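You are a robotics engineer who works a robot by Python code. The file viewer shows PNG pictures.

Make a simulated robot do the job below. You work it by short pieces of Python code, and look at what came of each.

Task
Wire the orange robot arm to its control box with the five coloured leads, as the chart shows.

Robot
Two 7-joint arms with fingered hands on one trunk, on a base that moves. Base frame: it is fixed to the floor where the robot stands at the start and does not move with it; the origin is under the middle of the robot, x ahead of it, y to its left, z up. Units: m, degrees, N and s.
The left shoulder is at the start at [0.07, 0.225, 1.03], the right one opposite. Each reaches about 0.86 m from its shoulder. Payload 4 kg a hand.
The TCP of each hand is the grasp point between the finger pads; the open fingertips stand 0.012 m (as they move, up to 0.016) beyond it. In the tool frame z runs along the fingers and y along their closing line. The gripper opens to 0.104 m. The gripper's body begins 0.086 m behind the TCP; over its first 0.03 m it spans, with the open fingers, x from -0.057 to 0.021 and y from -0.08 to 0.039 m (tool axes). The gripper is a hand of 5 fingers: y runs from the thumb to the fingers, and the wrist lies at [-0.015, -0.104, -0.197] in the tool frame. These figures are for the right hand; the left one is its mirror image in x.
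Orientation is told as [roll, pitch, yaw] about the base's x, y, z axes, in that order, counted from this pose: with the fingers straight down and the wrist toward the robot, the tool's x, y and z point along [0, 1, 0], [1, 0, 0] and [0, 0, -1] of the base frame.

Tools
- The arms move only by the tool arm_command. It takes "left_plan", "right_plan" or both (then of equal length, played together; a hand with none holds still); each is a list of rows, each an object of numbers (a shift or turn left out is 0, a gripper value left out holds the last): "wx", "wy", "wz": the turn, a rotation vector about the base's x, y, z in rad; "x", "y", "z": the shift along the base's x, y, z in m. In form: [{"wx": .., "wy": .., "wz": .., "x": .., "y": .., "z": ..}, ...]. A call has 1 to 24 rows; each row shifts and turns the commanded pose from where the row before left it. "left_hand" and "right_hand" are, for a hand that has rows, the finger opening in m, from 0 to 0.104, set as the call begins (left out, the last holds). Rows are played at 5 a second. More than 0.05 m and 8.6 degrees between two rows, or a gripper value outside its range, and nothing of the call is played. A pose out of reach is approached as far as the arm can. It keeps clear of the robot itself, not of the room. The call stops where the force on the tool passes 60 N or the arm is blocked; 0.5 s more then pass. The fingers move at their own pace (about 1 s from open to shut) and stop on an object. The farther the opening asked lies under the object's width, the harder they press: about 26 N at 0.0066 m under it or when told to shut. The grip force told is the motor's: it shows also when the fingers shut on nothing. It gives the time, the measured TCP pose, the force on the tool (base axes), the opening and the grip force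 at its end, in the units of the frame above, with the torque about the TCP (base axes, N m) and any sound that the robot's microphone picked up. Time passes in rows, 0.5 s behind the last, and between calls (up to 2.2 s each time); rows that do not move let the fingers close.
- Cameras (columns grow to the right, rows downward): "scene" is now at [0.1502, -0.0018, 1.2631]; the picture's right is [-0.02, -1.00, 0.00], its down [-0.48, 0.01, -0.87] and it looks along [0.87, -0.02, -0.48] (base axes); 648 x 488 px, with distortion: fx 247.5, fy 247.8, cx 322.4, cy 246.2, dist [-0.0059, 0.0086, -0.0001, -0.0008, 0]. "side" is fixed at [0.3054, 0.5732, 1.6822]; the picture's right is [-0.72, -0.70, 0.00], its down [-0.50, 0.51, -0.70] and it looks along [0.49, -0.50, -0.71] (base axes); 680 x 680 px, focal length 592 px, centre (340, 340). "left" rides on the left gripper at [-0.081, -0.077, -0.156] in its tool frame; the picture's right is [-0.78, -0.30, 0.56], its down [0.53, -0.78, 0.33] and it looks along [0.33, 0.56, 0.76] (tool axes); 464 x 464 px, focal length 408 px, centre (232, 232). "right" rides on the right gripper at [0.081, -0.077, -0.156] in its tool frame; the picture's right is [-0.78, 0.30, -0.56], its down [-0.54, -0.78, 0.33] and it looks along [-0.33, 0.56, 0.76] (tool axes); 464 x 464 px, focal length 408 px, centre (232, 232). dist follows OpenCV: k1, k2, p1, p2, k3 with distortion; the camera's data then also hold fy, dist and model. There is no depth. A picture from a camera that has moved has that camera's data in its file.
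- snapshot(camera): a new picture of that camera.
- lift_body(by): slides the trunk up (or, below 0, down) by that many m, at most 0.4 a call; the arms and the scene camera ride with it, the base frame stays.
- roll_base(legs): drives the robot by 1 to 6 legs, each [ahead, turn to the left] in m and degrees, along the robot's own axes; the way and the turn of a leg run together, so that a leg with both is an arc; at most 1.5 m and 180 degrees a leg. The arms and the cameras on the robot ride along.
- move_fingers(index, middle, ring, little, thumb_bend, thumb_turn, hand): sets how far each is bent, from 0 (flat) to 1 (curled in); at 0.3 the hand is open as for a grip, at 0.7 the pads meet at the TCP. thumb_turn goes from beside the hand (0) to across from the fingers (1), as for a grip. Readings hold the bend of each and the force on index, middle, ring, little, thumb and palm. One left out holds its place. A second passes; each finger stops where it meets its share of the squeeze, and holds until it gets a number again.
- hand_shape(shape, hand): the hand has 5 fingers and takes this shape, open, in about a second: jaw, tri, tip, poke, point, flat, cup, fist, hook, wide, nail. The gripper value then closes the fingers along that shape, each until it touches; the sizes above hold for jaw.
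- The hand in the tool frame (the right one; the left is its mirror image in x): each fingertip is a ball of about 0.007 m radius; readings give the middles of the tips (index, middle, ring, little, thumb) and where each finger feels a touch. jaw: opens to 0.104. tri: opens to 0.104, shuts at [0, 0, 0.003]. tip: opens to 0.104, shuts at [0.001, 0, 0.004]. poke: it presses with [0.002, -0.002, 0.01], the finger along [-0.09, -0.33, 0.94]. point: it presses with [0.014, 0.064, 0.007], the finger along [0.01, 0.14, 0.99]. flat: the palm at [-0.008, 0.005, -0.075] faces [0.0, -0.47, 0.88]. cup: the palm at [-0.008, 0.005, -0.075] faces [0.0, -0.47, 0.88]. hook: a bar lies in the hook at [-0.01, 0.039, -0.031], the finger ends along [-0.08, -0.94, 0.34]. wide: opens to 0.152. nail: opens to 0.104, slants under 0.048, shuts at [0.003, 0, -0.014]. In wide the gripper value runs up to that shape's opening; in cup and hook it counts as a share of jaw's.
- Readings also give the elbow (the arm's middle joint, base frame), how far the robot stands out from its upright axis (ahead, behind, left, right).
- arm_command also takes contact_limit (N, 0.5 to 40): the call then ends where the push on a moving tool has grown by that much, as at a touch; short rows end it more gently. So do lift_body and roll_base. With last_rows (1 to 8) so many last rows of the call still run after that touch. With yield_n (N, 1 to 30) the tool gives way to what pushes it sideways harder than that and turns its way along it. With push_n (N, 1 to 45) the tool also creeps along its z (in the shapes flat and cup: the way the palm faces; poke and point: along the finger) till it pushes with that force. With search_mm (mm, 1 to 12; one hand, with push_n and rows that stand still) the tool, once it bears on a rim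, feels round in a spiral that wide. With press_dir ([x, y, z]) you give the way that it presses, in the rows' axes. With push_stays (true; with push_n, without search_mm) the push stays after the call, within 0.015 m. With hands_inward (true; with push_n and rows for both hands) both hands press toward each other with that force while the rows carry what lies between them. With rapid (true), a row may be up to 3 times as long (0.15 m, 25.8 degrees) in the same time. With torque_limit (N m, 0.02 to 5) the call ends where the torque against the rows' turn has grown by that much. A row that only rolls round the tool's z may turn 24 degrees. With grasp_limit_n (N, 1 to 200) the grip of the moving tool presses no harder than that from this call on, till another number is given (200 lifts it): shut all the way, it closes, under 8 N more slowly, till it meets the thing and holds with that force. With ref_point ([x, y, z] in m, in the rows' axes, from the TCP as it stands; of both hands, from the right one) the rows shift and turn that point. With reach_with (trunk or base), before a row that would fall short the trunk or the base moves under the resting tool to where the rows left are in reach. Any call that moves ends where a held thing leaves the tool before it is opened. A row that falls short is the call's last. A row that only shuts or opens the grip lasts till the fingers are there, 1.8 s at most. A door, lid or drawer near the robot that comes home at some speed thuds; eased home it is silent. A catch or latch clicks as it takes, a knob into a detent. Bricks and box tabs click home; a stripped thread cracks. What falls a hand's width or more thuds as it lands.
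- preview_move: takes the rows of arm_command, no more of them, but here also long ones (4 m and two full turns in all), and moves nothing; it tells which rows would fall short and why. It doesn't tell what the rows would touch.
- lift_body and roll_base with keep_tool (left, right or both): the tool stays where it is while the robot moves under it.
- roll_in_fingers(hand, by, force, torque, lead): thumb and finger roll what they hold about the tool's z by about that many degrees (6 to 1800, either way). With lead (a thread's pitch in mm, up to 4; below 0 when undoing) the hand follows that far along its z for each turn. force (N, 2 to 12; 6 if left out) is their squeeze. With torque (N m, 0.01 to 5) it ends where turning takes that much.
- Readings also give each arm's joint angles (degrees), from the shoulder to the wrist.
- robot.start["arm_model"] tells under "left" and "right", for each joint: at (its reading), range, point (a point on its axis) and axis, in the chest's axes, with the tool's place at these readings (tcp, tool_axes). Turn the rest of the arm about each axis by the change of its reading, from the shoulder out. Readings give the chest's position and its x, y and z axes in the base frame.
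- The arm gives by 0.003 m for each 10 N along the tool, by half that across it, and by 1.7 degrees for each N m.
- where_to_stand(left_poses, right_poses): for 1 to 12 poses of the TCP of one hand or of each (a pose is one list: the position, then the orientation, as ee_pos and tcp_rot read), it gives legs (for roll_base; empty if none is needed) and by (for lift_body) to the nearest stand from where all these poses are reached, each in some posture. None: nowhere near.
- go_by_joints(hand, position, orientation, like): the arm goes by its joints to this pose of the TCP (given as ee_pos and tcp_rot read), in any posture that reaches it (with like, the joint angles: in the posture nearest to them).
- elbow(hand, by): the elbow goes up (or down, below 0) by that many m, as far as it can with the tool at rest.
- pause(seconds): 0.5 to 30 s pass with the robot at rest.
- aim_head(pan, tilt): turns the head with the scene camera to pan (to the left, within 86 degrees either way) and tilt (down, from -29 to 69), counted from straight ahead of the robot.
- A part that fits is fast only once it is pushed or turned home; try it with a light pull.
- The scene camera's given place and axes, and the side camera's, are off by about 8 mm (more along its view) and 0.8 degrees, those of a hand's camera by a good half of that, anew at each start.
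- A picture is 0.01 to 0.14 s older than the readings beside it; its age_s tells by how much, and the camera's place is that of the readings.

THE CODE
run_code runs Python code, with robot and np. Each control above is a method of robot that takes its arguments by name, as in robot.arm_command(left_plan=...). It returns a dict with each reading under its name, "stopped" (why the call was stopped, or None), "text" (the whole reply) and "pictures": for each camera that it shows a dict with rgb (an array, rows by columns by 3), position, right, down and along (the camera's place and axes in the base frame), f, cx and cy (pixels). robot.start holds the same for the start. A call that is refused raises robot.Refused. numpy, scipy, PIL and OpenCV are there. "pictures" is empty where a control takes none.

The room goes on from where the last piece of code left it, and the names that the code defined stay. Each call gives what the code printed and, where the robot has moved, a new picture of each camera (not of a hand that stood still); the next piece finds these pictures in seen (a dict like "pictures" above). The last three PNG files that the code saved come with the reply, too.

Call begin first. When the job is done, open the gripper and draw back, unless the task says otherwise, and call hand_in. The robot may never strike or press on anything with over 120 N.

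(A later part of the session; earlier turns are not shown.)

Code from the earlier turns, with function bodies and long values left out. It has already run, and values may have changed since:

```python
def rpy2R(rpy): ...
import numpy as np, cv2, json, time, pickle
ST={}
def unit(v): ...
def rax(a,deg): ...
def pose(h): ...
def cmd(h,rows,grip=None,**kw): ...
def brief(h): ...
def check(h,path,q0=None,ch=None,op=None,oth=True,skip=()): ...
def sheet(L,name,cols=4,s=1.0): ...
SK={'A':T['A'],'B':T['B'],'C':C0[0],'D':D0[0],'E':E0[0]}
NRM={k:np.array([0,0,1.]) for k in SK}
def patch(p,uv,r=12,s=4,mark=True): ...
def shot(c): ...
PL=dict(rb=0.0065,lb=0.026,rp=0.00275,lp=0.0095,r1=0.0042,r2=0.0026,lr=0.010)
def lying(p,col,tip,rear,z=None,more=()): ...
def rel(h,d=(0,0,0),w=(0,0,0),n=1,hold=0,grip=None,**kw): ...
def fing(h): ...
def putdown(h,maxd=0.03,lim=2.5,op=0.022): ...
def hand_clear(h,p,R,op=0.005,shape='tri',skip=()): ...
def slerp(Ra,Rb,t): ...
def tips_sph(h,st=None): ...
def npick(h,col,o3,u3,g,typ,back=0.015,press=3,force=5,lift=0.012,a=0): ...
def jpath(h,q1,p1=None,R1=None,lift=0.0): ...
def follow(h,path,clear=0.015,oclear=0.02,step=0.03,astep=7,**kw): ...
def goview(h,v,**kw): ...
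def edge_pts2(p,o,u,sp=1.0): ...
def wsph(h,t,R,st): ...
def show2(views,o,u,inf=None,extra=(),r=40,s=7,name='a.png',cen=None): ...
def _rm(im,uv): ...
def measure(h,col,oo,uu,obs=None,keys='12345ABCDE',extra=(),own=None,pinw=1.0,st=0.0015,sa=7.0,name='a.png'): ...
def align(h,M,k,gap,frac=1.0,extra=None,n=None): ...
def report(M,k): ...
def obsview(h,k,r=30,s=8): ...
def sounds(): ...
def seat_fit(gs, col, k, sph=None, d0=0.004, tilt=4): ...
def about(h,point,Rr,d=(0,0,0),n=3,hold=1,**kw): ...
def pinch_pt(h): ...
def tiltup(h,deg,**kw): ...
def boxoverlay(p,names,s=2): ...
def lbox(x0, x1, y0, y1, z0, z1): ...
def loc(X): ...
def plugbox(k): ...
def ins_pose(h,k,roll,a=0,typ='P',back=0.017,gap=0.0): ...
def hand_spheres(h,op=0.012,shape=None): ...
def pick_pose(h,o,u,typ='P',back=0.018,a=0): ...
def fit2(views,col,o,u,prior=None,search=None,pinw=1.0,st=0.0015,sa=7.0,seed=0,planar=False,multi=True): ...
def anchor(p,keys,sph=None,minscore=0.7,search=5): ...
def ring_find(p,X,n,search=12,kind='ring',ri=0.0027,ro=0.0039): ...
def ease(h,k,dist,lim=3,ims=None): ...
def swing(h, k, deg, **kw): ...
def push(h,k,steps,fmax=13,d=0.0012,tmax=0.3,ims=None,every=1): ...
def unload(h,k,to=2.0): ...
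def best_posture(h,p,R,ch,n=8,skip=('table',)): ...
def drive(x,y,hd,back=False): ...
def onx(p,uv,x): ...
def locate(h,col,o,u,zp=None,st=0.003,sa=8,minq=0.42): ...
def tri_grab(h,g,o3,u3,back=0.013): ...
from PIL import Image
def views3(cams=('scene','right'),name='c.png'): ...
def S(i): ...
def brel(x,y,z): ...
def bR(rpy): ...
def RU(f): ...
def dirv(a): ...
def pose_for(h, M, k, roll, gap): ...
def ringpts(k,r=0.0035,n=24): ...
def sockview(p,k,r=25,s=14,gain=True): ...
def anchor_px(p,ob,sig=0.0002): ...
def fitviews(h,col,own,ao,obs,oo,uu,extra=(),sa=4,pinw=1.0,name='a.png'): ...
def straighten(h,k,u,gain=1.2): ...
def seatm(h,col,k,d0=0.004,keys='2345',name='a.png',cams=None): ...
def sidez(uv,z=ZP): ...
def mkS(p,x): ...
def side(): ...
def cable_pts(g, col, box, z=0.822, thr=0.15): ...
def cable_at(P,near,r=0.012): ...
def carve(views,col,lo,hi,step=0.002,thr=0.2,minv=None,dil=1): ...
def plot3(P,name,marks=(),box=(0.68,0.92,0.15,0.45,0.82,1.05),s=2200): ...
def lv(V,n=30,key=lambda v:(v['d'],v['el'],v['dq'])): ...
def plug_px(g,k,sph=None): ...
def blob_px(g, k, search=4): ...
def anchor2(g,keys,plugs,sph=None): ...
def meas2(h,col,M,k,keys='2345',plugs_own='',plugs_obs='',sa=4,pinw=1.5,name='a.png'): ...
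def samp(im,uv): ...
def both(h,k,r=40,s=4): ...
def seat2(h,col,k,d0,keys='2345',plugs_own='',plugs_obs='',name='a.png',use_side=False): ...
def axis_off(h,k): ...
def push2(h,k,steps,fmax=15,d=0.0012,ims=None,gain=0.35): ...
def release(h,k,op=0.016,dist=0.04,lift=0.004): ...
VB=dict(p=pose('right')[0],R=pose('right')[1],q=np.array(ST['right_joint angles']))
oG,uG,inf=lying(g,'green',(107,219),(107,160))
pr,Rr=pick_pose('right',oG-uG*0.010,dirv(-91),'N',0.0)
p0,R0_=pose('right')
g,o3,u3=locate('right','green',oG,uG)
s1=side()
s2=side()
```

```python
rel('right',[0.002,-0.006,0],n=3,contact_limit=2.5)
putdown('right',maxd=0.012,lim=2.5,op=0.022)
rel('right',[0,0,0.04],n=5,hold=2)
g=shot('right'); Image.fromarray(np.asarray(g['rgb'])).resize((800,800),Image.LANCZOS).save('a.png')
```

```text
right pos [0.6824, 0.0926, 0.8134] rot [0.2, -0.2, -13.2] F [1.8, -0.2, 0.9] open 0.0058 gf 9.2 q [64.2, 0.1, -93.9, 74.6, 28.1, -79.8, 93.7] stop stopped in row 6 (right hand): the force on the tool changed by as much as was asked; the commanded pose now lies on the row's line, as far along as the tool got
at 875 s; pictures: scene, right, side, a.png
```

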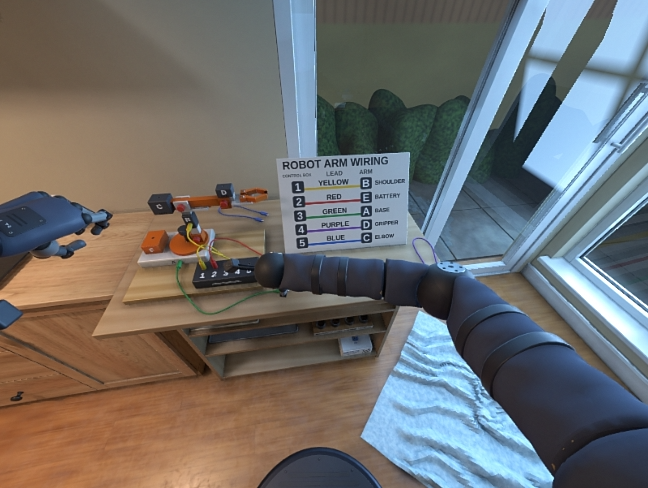

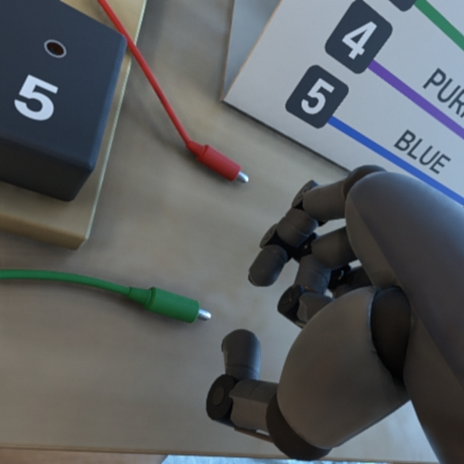

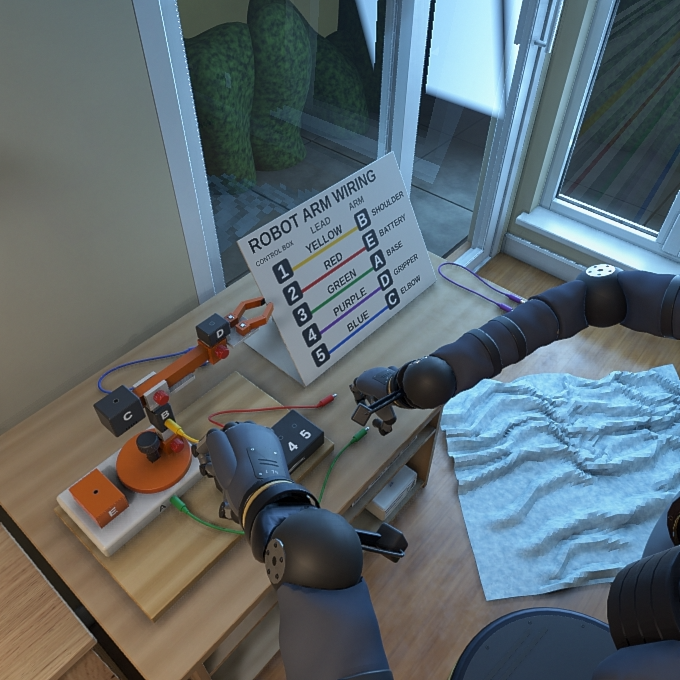

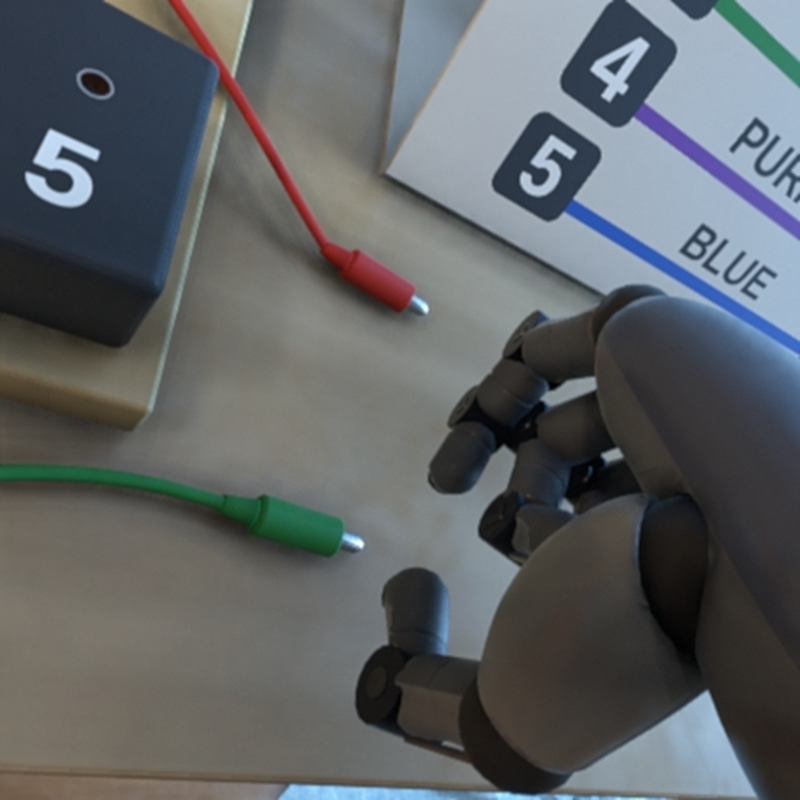

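```python
oG,uG,inf=lying(g,'green',(210,316),(151,298)); print(oG,uG,inf['rms'])
oR,uR,inf=lying(g,'red',(248,180),(201,153)); print(oR,uR,inf['rms'])
for o,u in((oG,uG),(oR,uR)):
  for a in (0,4):
    for dy in (0,-8):
        pp,Rp=pick_pose('left',o-u*0.018,rax([0,0,1],dy)@u,'P',0.0,a); print(a,dy,hand_clear('left',pp,Rp,0.022,'nail',skip=('table','shelf')))
```

```text
[0.6857 0.1022 0.826 ] [-0.0093 -1.      0.    ] 0.3
[0.7797 0.0893 0.826 ] [-0.1228 -0.9924  0.    ] 0.56
0 0 (0.0024, 'box:48')
0 -8 (0.006, 'box:48')
4 0 (-0.0018, 'box:47')
4 -8 (0.0021, 'box:47')
0 0 (0.0018, 'chart:4')
0 -8 (0.0041, 'chart:4')
4 0 (0.0017, 'chart:4')
4 -8 (0.0039, 'chart:4')
at 875 s; pictures: none, as the robot has not moved
```

```python
p0,R0_=pose('right'); follow('right',[(p0+[-0.02,-0.04,0.10],R0_),(np.array([0.64,-0.22,1.10]),slerp(R0_,VB['R'],0.5))])
pp,Rp=pick_pose('left',oG-uG*0.018,rax([0,0,1],-9)@uG,'P',0.0,1)
p0,R0_=pose('left'); follow('left',[(np.array([0.66,0.2,1.05]),slerp(R0_,Rp,0.7)),(pp+[0,0,0.12],Rp),(pp+[-0.003,-0.004,0.036],Rp)],clear=0.008)
cmd('left',[{}]*3,0.021)
g,o3,u3=locate('left','green',oG,uG)
```

```text
right pos [0.6397, -0.2195, 1.0999] rot [-22.1, -26.7, 43.9] F [0.1, 0.6, -1.1] open 0.023 gf 0.1 q [87.2, 78.5, -86.5, 128.1, 51.0, -31.1, 21.6] stop None
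left pos [0.6841, 0.1196, 0.8488] rot [-1.1, 0.0, -9.8] F [-0.1, 0.4, -0.2] open 0.0159 gf 0.1 q [77.1, 37.4, -104.4, 103.3, 35.4, -58.7, 81.7] stop None
plug [0.6864 0.1016 0.826 ] [-0.0091 -1.      0.    ] [(151, 0.46)] 0.464
at 884 s; pictures: scene, right, left, side, b.png
```

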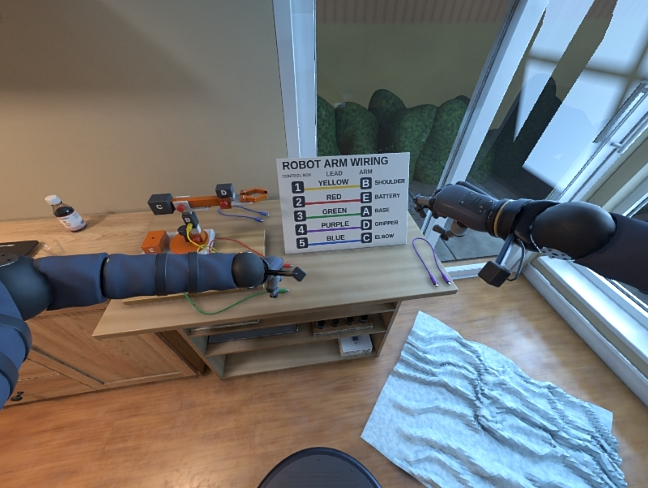

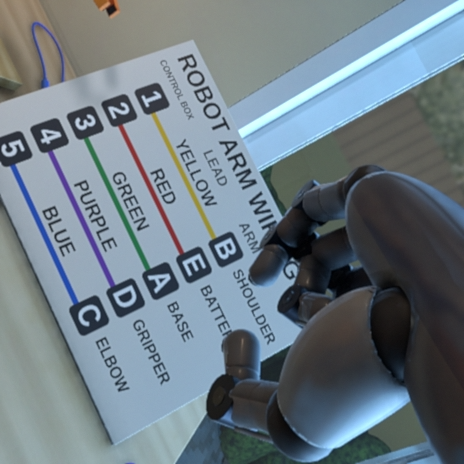

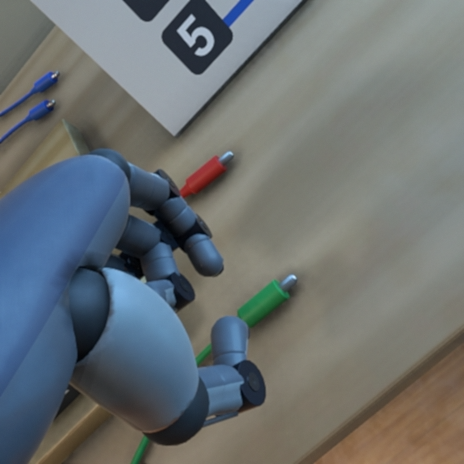

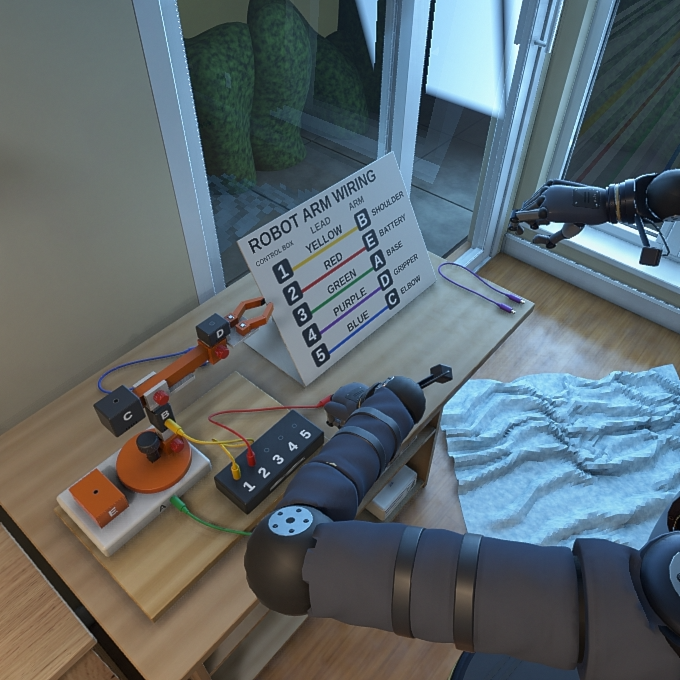

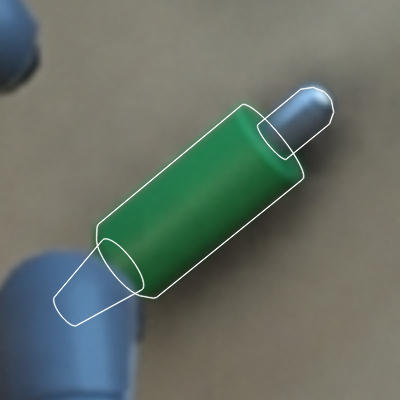

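```python
r=npick('left','green',o3-u3*0.018,rax([0,0,1],-9)@u3,g,'P',back=0.0,a=1)
for f in (9,14):
    r=cmd('left',[{}]*5,0.0,grasp_limit_n=f)
fing('left')
M=measure('left','green',np.array([-0.021,-0.002,-0.013]),unit([-1.,0.03,0.02]),obs=[],keys='',sa=4)
```

```text
left pos [0.6882, 0.1222, 0.8127] rot [-1.1, -0.6, -9.3] F [0.4, 1.3, 1.5] open 0.0206 gf 0.0 q [72.3, 36.0, -104.3, 99.0, 30.5, -56.1, 83.1] stop stopped in row 11 (left hand): the force on the tool changed by as much as was asked; the commanded pose now lies on the row's line, as far along as the tool got
  left open 0.0212 gf 0.1 ff [2.5, 0.1, 0.0, 0.0, 1.3, 0.0] F [0.09, 0.44, 2.08] tips [-0.0015, 0.0178, -0.0142] [-0.0027, -0.019, -0.0152] ['left_touch: [[-0.006, 0.0141, -0.0069], -, -, -, [-0.0007, -0.0188, -0.0067]]']
  left open 0.0075 gf 4.9 ff [6.8, 0.0, 0.0, 0.1, 4.3, 0.1] F [0.52, -0.02, 2.76] tips [-0.0043, 0.0091, -0.0143] [-0.0028, -0.0129, -0.0148] ['left_touch: [[-0.0047, 0.0063, -0.0119], -, -, -, [-0.0021, -0.0067, -0.0146]]']
left pos [0.6864, 0.1228, 0.8242] rot [-1.1, -0.6, -9.3] F [-0.2, -0.2, -0.6] open 0.0069 gf 5.1 q [73.2, 36.7, -103.8, 100.4, 31.6, -57.2, 82.5] stop None
  left open 0.0069 gf 5.1 ff [3.9, 0.1, 0.0, 0.0, 4.1, 0.0] F [0.52, -0.02, 2.76] tips [-0.0043, 0.0091, -0.0143] [-0.0018, -0.0138, -0.0143] ['left_touch: [[-0.0047, 0.0033, -0.0142], -, -, -, [-0.0021, -0.0074, -0.0147]]']
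  left open 0.0047 gf 14.4 ff [12.6, 0.0, 0.1, 0.0, 12.5, 0.0] F [0.01, 0.0, -0.31] tips [-0.0054, 0.0081, -0.0132] [-0.0024, -0.0121, -0.0156] ['left_touch: [[-0.005, 0.0042, -0.0148], -, -, -, [-0.0036, -0.007, -0.0148]]']
   no anchor in left
plug world [0.6802 0.1025 0.8378] [-0.2411 -0.9704  0.0097] tip [0.678  0.0938 0.8378] | tool [-0.0212 -0.0035 -0.0135] [-0.9967 -0.0811  0.0093] [(150, 0.48)] 0.482 [[-0.0, -0.0]] [(np.float64(0.484), 0.2), (np.float64(0.483), 0.4), (np.float64(0.482), 0.3), (np.float64(0.481), 1.3), (np.float64(0.48), 0.2)]
at 896 s; pictures: scene, left, side, a.png
```

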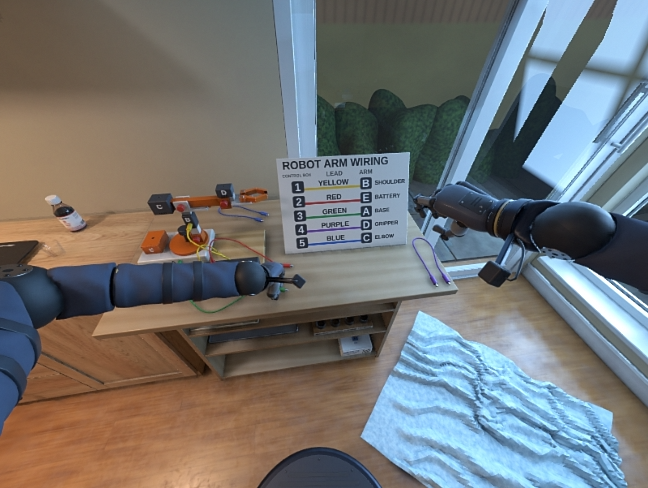

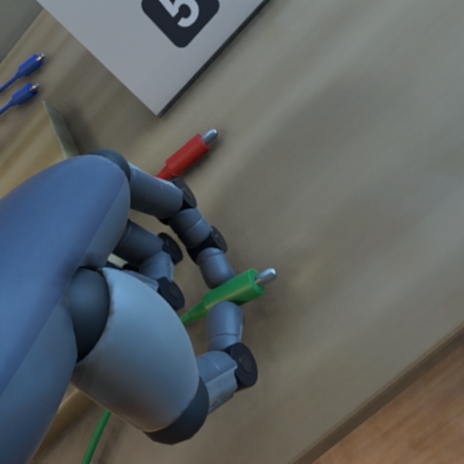

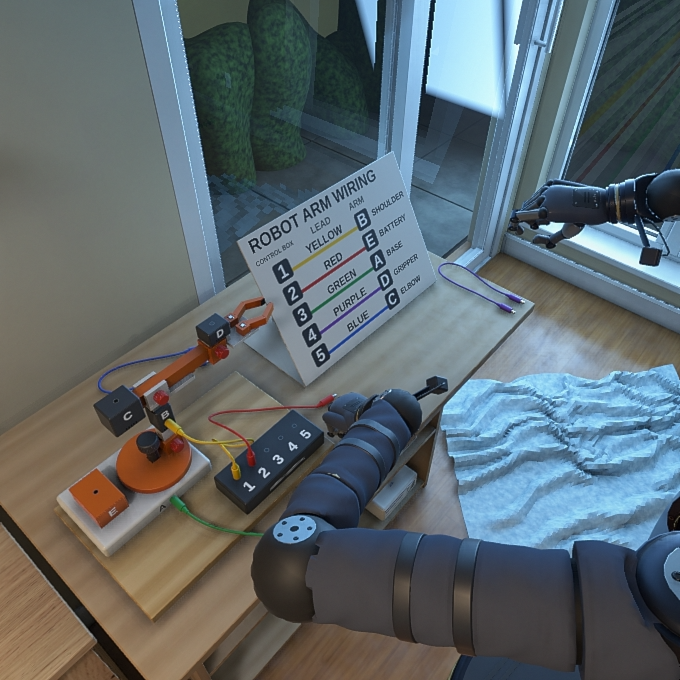

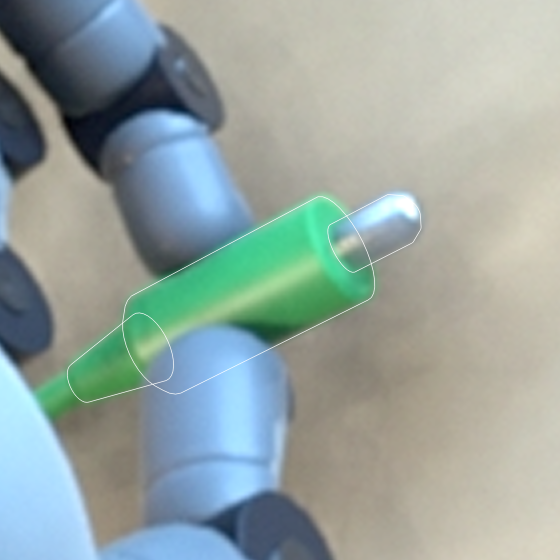

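```python
cmd('left',[{}]*3,0.0,grasp_limit_n=18)
M['uu']=unit([-1,-0.04,0.01]); M['oo']=np.array([-0.0212,-0.0027,-0.0135])
p,R=pose_for('left',M,'3',30,0.016); p0,R0_=pose('left')
print(hand_clear('left',*pose_for('left',M,'3',30,-0.003),0.005,'nail'))
path=[(p0+[-0.005,0.005,0.05],R0_),(np.array([0.70,0.16,0.94]),slerp(R0_,R,0.25)),(np.array([0.725,0.20,0.985]),slerp(R0_,R,0.65)),(p+[-0.01,-0.025,0.06],R),(p+[-0.003,-0.003,0.03],R),(p,R)]
print(check('left',path))
follow('left',path[:3],step=0.012,astep=4,clear=0.003); s1=side(); c1=shot('scene')
follow('left',path[3:4],step=0.012,astep=4,clear=0.003); s2=side(); c2=shot('scene')
sheet([patch(s1,(250,470),110,3,False),patch(s2,(250,470),110,3,False),patch(c1,(215,265),66,5,False),patch(c2,(215,265),66,5,False)],'a.png',2)
```

```text
(0.0044, 'p2:19')
{'ik': np.float64(0.0001), 'env': 0.0044, 'what': 'p2:19', 'other': 0.24, 'q': array([  85.,   39., -141.,  101.,  -36.,  -79.,   55.])}
left pos [0.7272, 0.1992, 0.9841] rot [58.1, -11.4, -42.4] F [0.1, -0.2, -0.3] open 0.0049 gf 17.9 q [93.2, 38.3, -121.9, 118.4, 2.2, -81.7, 55.6] stop None
left pos [0.7541, 0.2488, 0.9801] rot [89.5, -2.2, -60.0] F [-0.9, -0.2, -0.2] open 0.0049 gf 18.4 q [81.3, 47.5, -123.8, 110.7, -35.9, -73.6, 38.5] stop None
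at 904 s; pictures: scene, left, side, a.png
```

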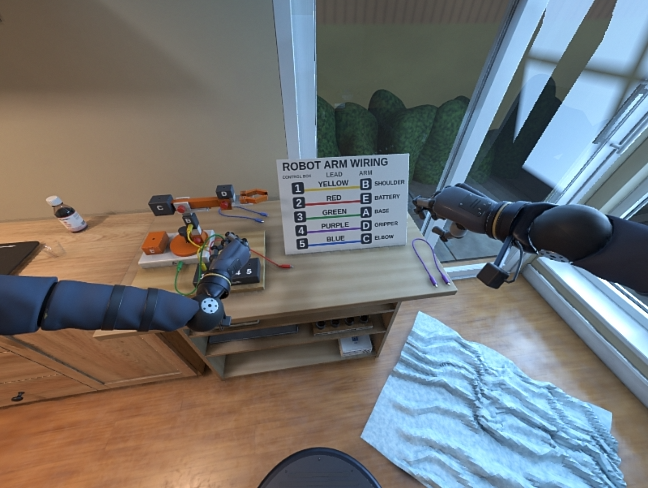

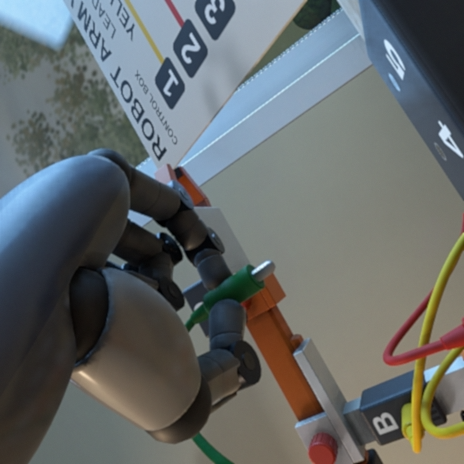

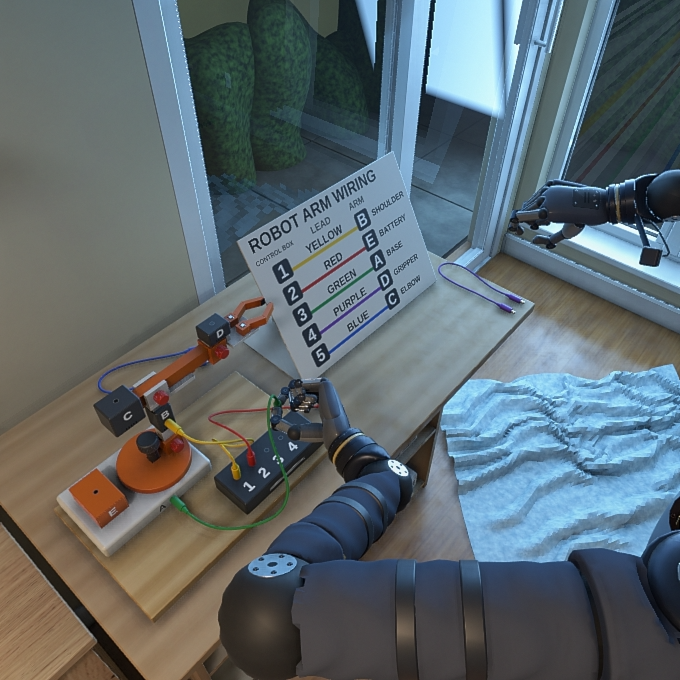

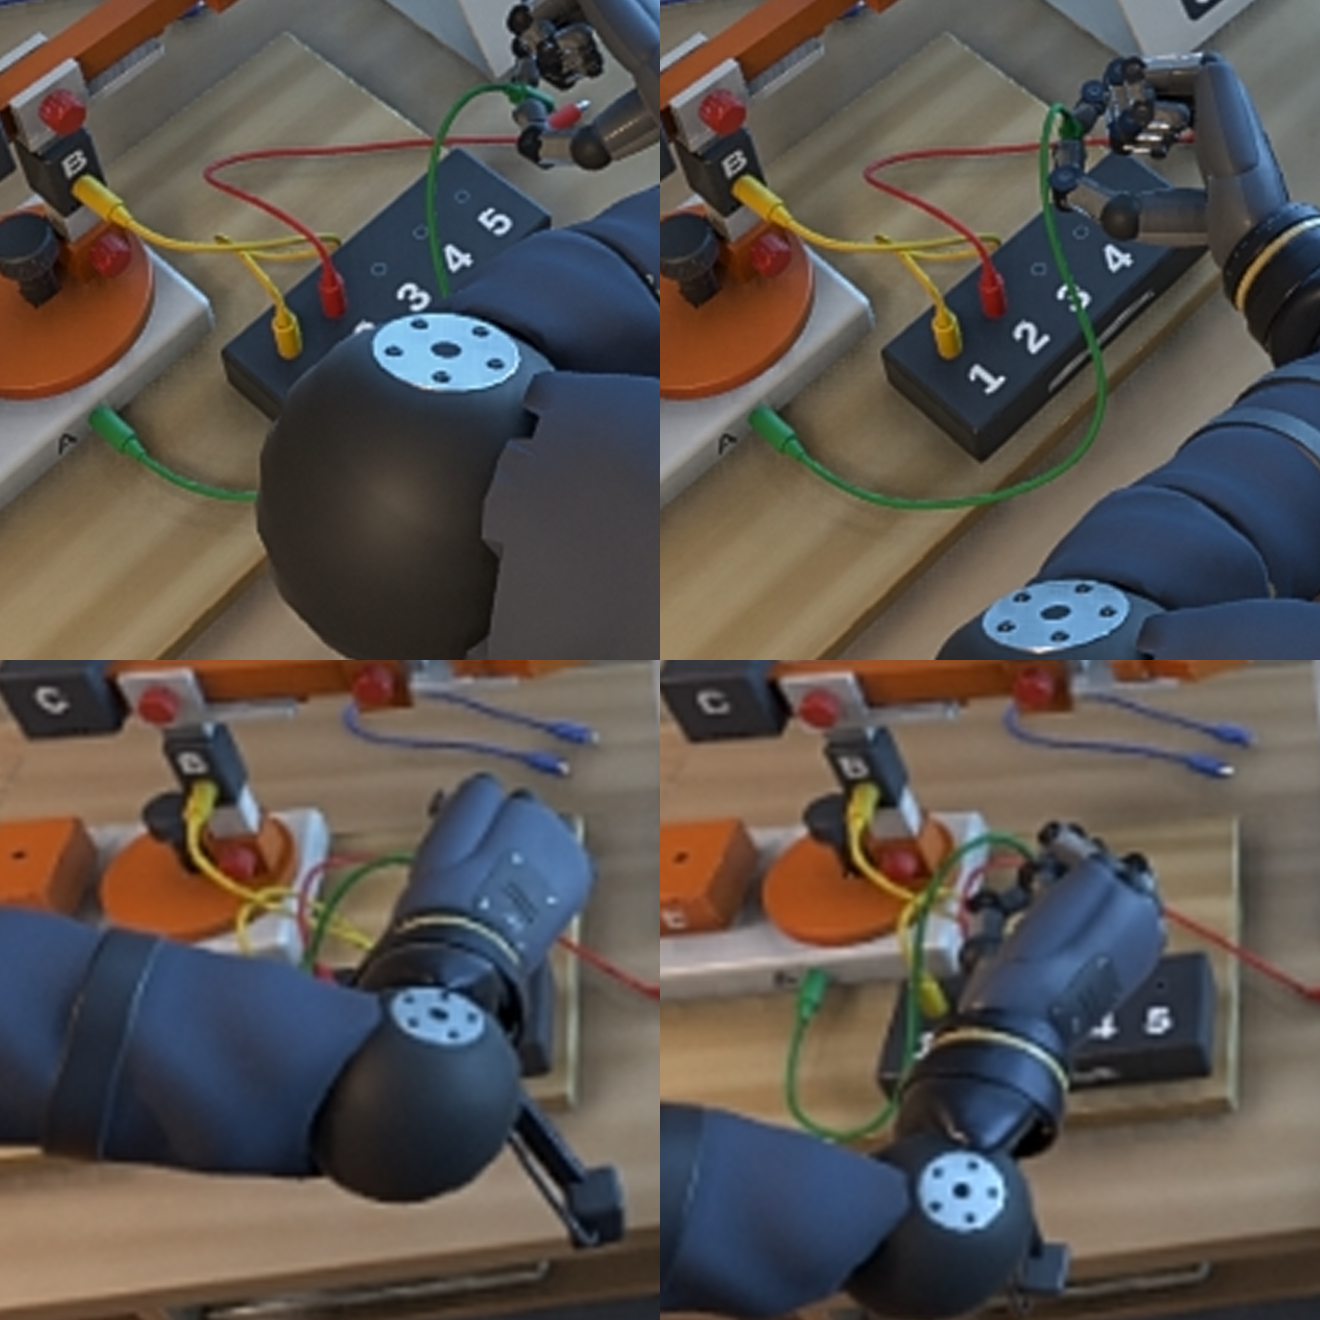

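```python
follow('left',path[4:],step=0.008,clear=0.003)
dv=SK['3']-SK['2']; p0,R0_=pose('right')
follow('right',[(VB['p']+dv+[-0.04,-0.08,0.06],VB['R']),(VB['p']+dv,VB['R'])])
M=meas2('left','green',M,'3','345','12B','12',sa=5)
```

```text
left pos [0.7653, 0.2724, 0.9213] rot [89.4, -2.2, -60.0] F [0.4, -0.1, 0.5] open 0.0049 gf 17.6 q [72.7, 47.1, -121.5, 101.0, -43.4, -70.4, 44.8] stop None
right pos [0.781, 0.1114, 0.954] rot [-59.2, -19.5, 111.0] F [-0.9, 0.1, -0.4] open 0.023 gf 0.0 q [76.5, 17.0, -103.4, 68.9, 23.5, 18.6, 0.3] stop None
   marks left [('pB', [-0.0, -1.1], 0.447)]
   anchor left [-0.2  0.3  0.1] [-0.01 -0.02  0.04]
   marks right [('3', [-0.2, 0.0], 21), ('4', [-0.4, 0.4], 32), ('5', [-0.6, 0.8], 19), ('p1', [-0.6, 0.3], 0.313), ('p2', [-0.7, 0.1], 0.282)]
   anchor right [-0.3  0.4  0.1] [ 0.05  0.01 -0.03]
plug world [0.7537 0.2663 0.899 ] [ 0.0616 -0.1042 -0.9926] tip [0.7543 0.2654 0.8901] | tool [-0.0215 -0.0008 -0.0133] [-0.9965  0.0822  0.0119] [(155, 0.6), (74, 0.4)] 0.532 [[0.1, 0.0], [-0.0, -0.2]]
   tip-socket mm [ 2.1  -2.16 15.95] depth -16.0 lateral 3.0 tilt 7.0
at 910 s; pictures: scene, right, left, side, a.png
```

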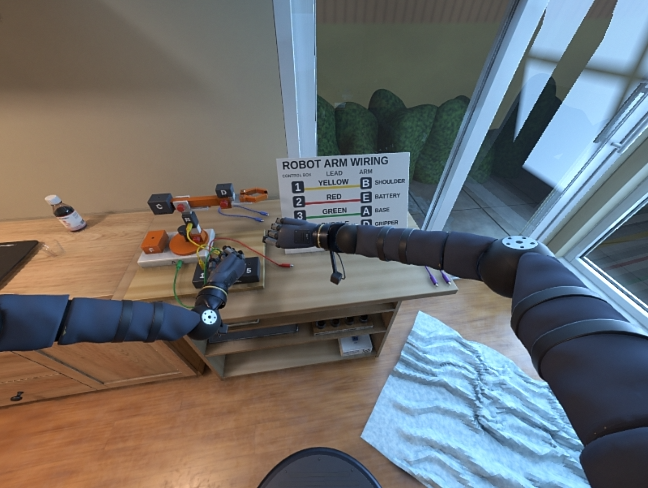

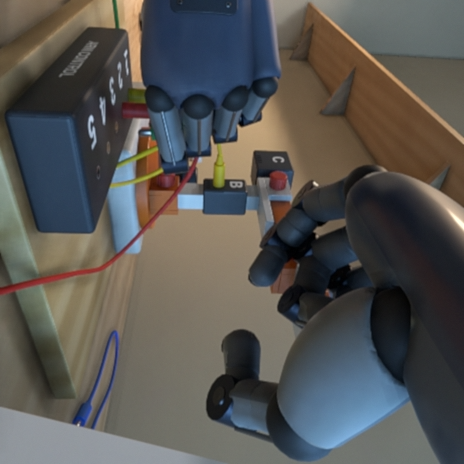

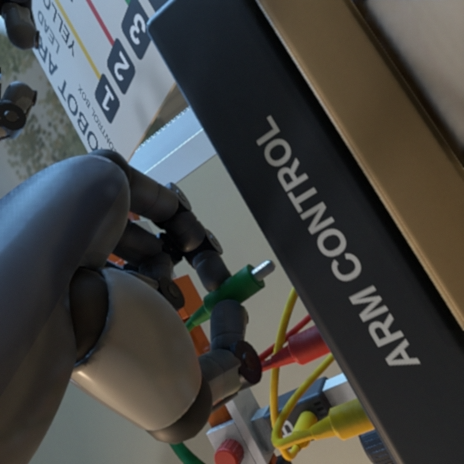

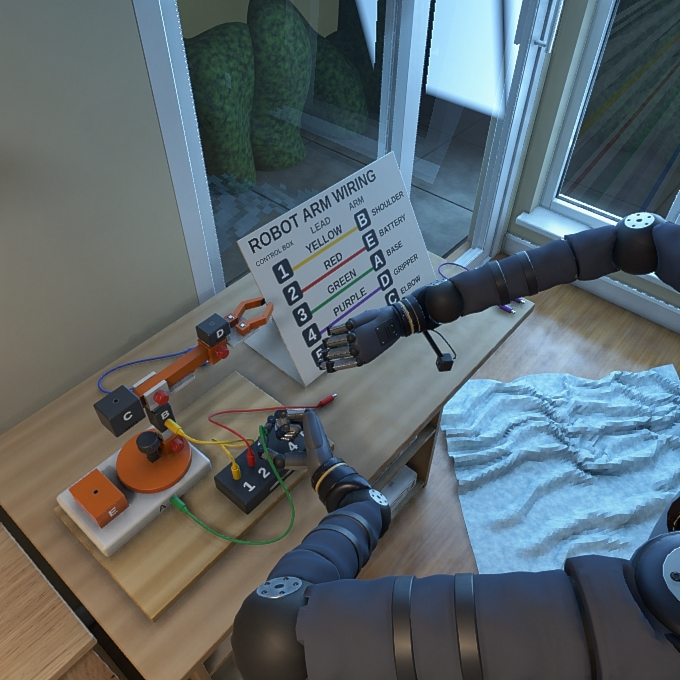

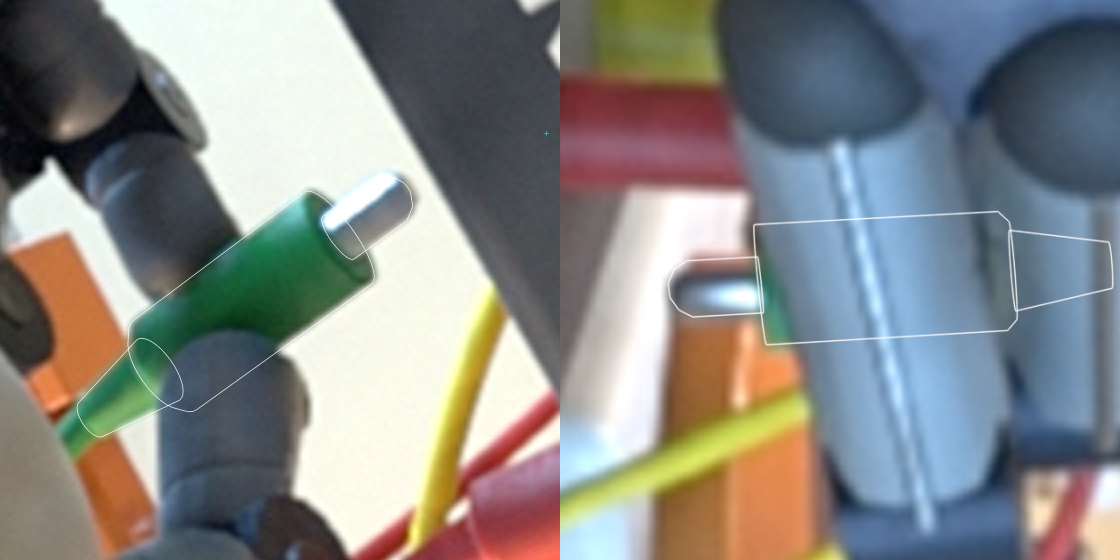

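```python
cmd('left',[{}]*4,0.0,grasp_limit_n=22)
align('left',M,'3',0.010,0.8)
M=meas2('left','green',M,'3','345','12B','12',sa=3,pinw=2.5)
```

```text
align d [-0.6 -0.4 -6. ] deg 5.6 clear (0.0044, 'p2:19')
   marks left [('p1', [-1.8, 1.6], 0.267), ('pB', [-1.3, -1.3], 0.418)]
   anchor left [ 0.2 -0.9 -1.1] [-0.15 -0.14  0.24]
   marks right [('3', [-0.2, 0.0], 20), ('4', [-0.4, 0.4], 30), ('5', [-0.6, 0.8], 18)]
   anchor right [-0.2  0.6  0.2] [-0.01 -0.01 -0.03]
plug world [0.7523 0.2678 0.8932] [ 0.0224 -0.004  -0.9997] tip [0.7525 0.2677 0.8842] | tool [-0.021  -0.0009 -0.0131] [-0.9974  0.0662  0.0298] [(151, 0.69), (63, 0.64)] 0.675 [[0.3, -0.3], [0.2, -0.2]]
   tip-socket mm [ 0.36  0.21 10.06] depth -10.1 lateral 0.4 tilt 1.3
at 912 s; pictures: scene, left, side, a.png
```

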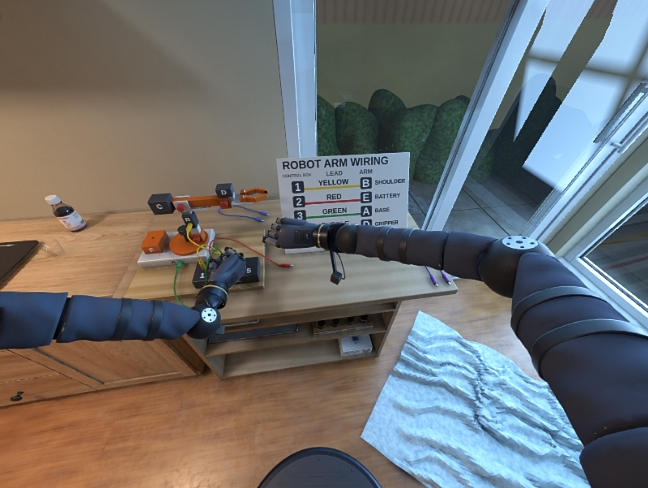

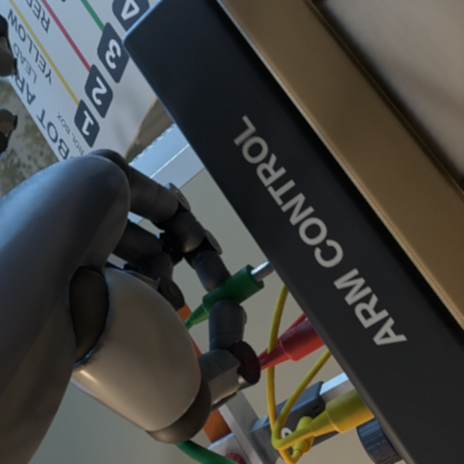

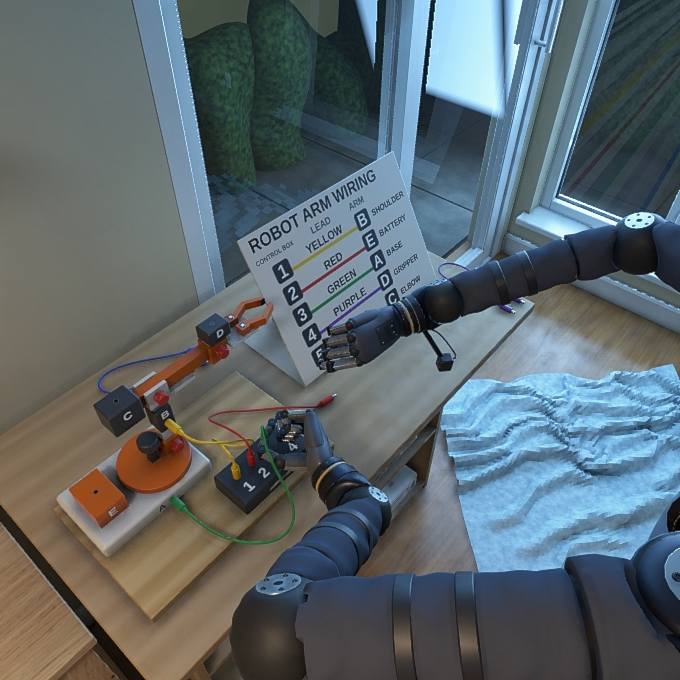

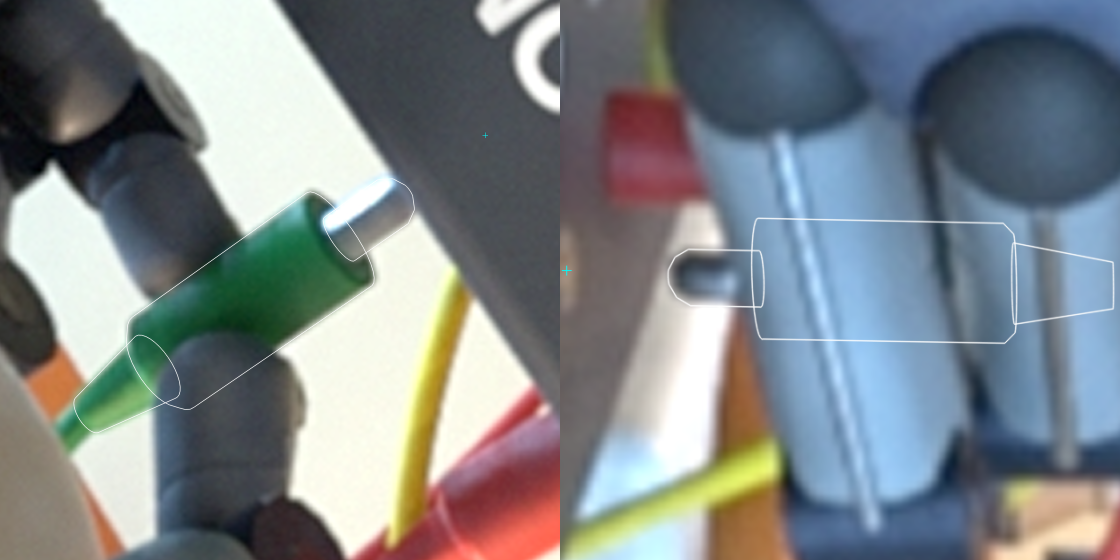

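```python
def descend(h,k,M,ims=None,fstop=2.5,maxdepth=0.005):
    ax=-NRM[k]; tt=M['oo']+M['uu']*PL['lp']; e=M['tip']-SK[k]; dep=e@ax; avg=e-ax*dep; first=True
    for i in range(20):
        st=0.003 if dep<-0.006 else (0.0015 if dep<-0.002 else 0.001)
        c=-avg*(1 if first else 0.5) if (first or np.linalg.norm(avg)>0.0005) else np.zeros(3); avg=avg+c; first=False
        r=rel(h,ax*st+c,n=1,hold=3); t,R=pose(h); e=t+R@tt-SK[k]; d=e@ax; lat=e-ax*d; avg=0.6*avg+0.4*lat; dep=0.5*(dep+st)+0.5*d; F=np.array(ST[h+'_mean force'])
        print('  down depth %.1f'%(d*1000),'lat',(lat*1000).round(1),'F',F.round(1))
        if ims is not None and dep>-0.005: ims.append(obsview(h,k,30,5))
        if -F@ax>fstop or dep>maxdepth or r['stopped']: break
    return dep
ims=[]; descend('left','3',M,ims); sheet(ims,'a.png',5)
```

```text
down depth -7.3 lat [-0.3 -0.5  0. ] F [ 0.1 -0.  -0.4]
  down depth -5.7 lat [-0.9  0.   0. ] F [0.2 0.2 0. ]
  down depth -2.3 lat [-0.6  0.2  0. ] F [ 0.  -0.1  0. ]
  down depth -1.6 lat [-0.7  0.4  0. ] F [-0.2 -0.2 -0.2]
  down depth 0.0 lat [ 1.  -0.9  0. ] F [ 0.   0.4 -0.2]
  down depth 0.4 lat [0.7 0.2 0. ] F [ 0.2 -0.7  0.5]
  down depth 0.9 lat [ 0.4 -0.5  0. ] F [ 0.8 -1.1  1.4]
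  down depth 1.7 lat [-1.1 -2.   0. ] F [ 0.5 -1.2  2.3]
  down depth 1.9 lat [-0.8 -1.4  0. ] F [ 1.  -1.3  2.7]
at 921 s; pictures: scene, left, side, a.png
```

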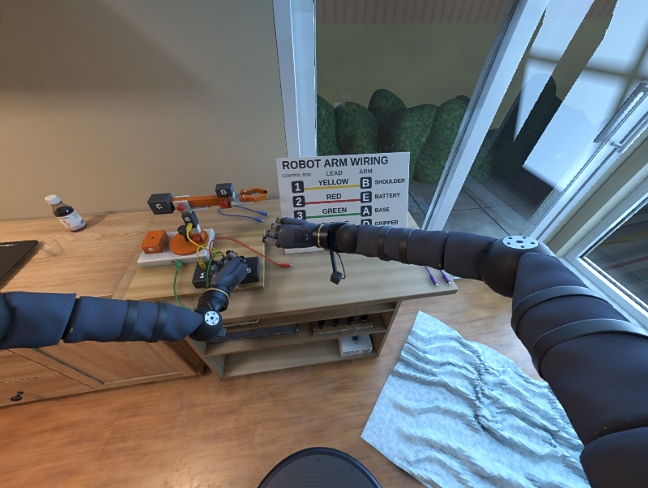

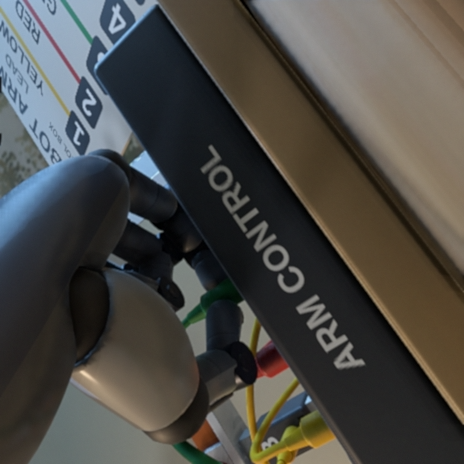

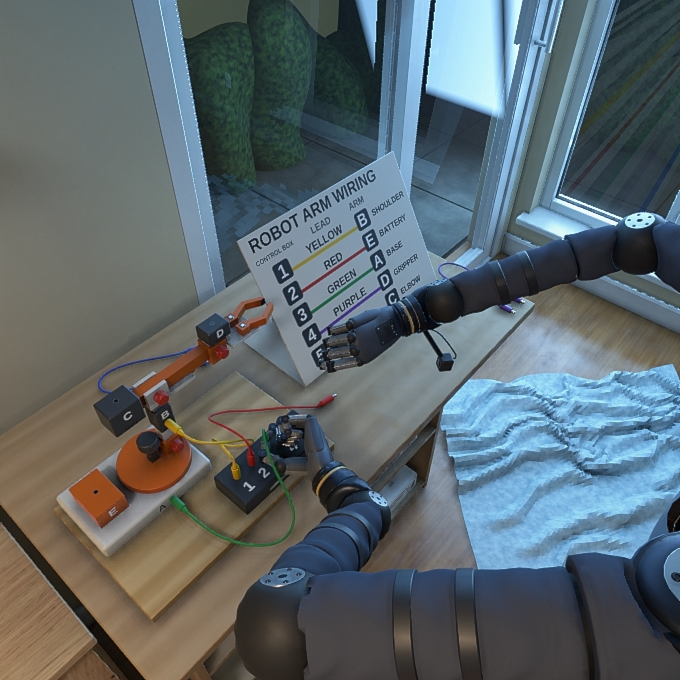

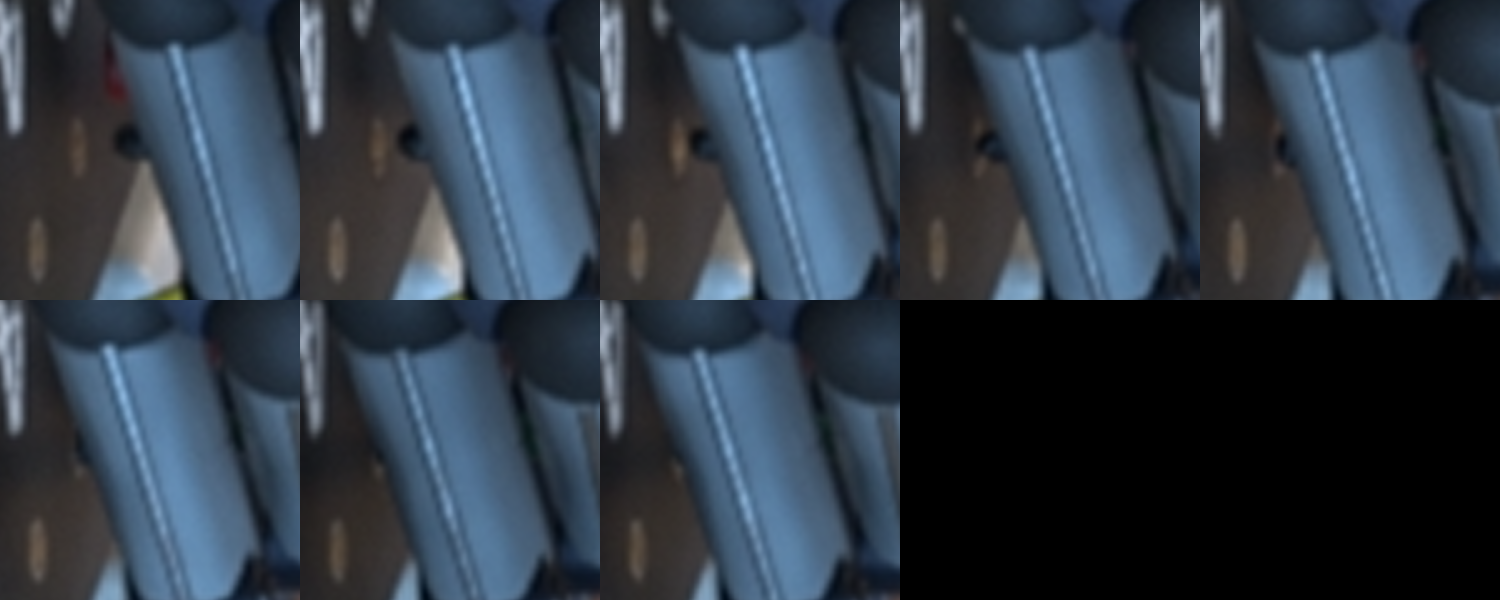

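```python
cmd('left',[{}]*4,0.0,grasp_limit_n=24)
swing('left','3',6); print(hand_clear('left',*pose('left'),0.005,'nail'))
ims=[]; out=push2('left','3',15,15,ims=ims,gain=0.2); sheet(ims,'a.png',5)
```

```text
(0.004, 'p2:19')
  push 0 h 23.5 off [ 0.7 -0.6  0. ] Fax 3.9 lat [ 1.9 -2.3  0. ] T [-0.05 -0.07 -0.02] 22.4 19.8 0.1 []
  push 1 h 22.9 off [ 1.  -2.3  0. ] Fax 4.6 lat [ 2.1 -2.   0. ] T [-0.05 -0.07  0.02] 22.3 20.0 0.1 []
  push 2 h 22.4 off [ 1.3 -2.1  0. ] Fax 4.8 lat [ 1.9 -2.1  0. ] T [-0.06 -0.02 -0.02] 22.4 19.8 0.0 []
  push 3 h 21.9 off [ 2.  -1.1  0. ] Fax 6.5 lat [ 1.9 -2.1  0. ] T [-0.05 -0.05  0.02] 22.3 20.1 0.0 []
  push 4 h 20.5 off [ 1.4 -2.4  0. ] Fax 7.5 lat [ 2.1 -2.7  0. ] T [-0.03 -0.05 -0.  ] 22.4 20.0 0.1 []
  push 5 h 20.2 off [ 1.2 -2.   0. ] Fax 8.4 lat [ 2.4 -3.1  0. ] T [-0.04 -0.07 -0.01] 22.9 19.7 0.1 []
  push 6 h 19.4 off [ 0.9 -1.1  0. ] Fax 9.5 lat [ 3.  -3.2  0. ] T [-0.12 -0.04 -0.02] 23.1 19.7 0.1 []
  push 7 h 18.1 off [-0.9 -1.8  0. ] Fax 8.5 lat [ 2.7 -3.5  0. ] T [-0.06 -0.09 -0.  ] 23.4 19.4 0.1 []
  push 8 h 17.1 off [ 1.1 -0.2  0. ] Fax 8.1 lat [ 2.6 -3.1  0. ] T [-0.03 -0.08 -0.03] 23.2 19.6 0.1 []
  push 9 h 16.4 off [-1.  -0.5  0. ] Fax 9.8 lat [ 2.5 -3.1  0. ] T [-0.12 -0.09 -0.03] 23.2 19.7 0.0 []
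  push 10 h 16.2 off [-0.8 -0.5  0. ] Fax 11.1 lat [ 2.  -2.7  0. ] T [-0.1  -0.09  0.01] 23.0 20.3 0.0 []
  push 11 h 16.5 off [-1.  -0.4  0. ] Fax 12.7 lat [ 1.4 -2.7  0. ] T [-0.07 -0.1  -0.03] 22.7 20.8 0.1 []
  push 12 h 15.9 off [ 0.6 -1.6  0. ] Fax 13.7 lat [ 1.  -2.6  0. ] T [-0.08 -0.09  0.04] 22.9 21.2 0.1 []
  push 13 h 16.5 off [ 0.7 -0.8  0. ] Fax 15.6 lat [ 0.4 -2.2  0. ] T [-0.11 -0.09  0.02] 22.8 21.9 0.1 []
at 935 s; pictures: scene, left, side, a.png
```

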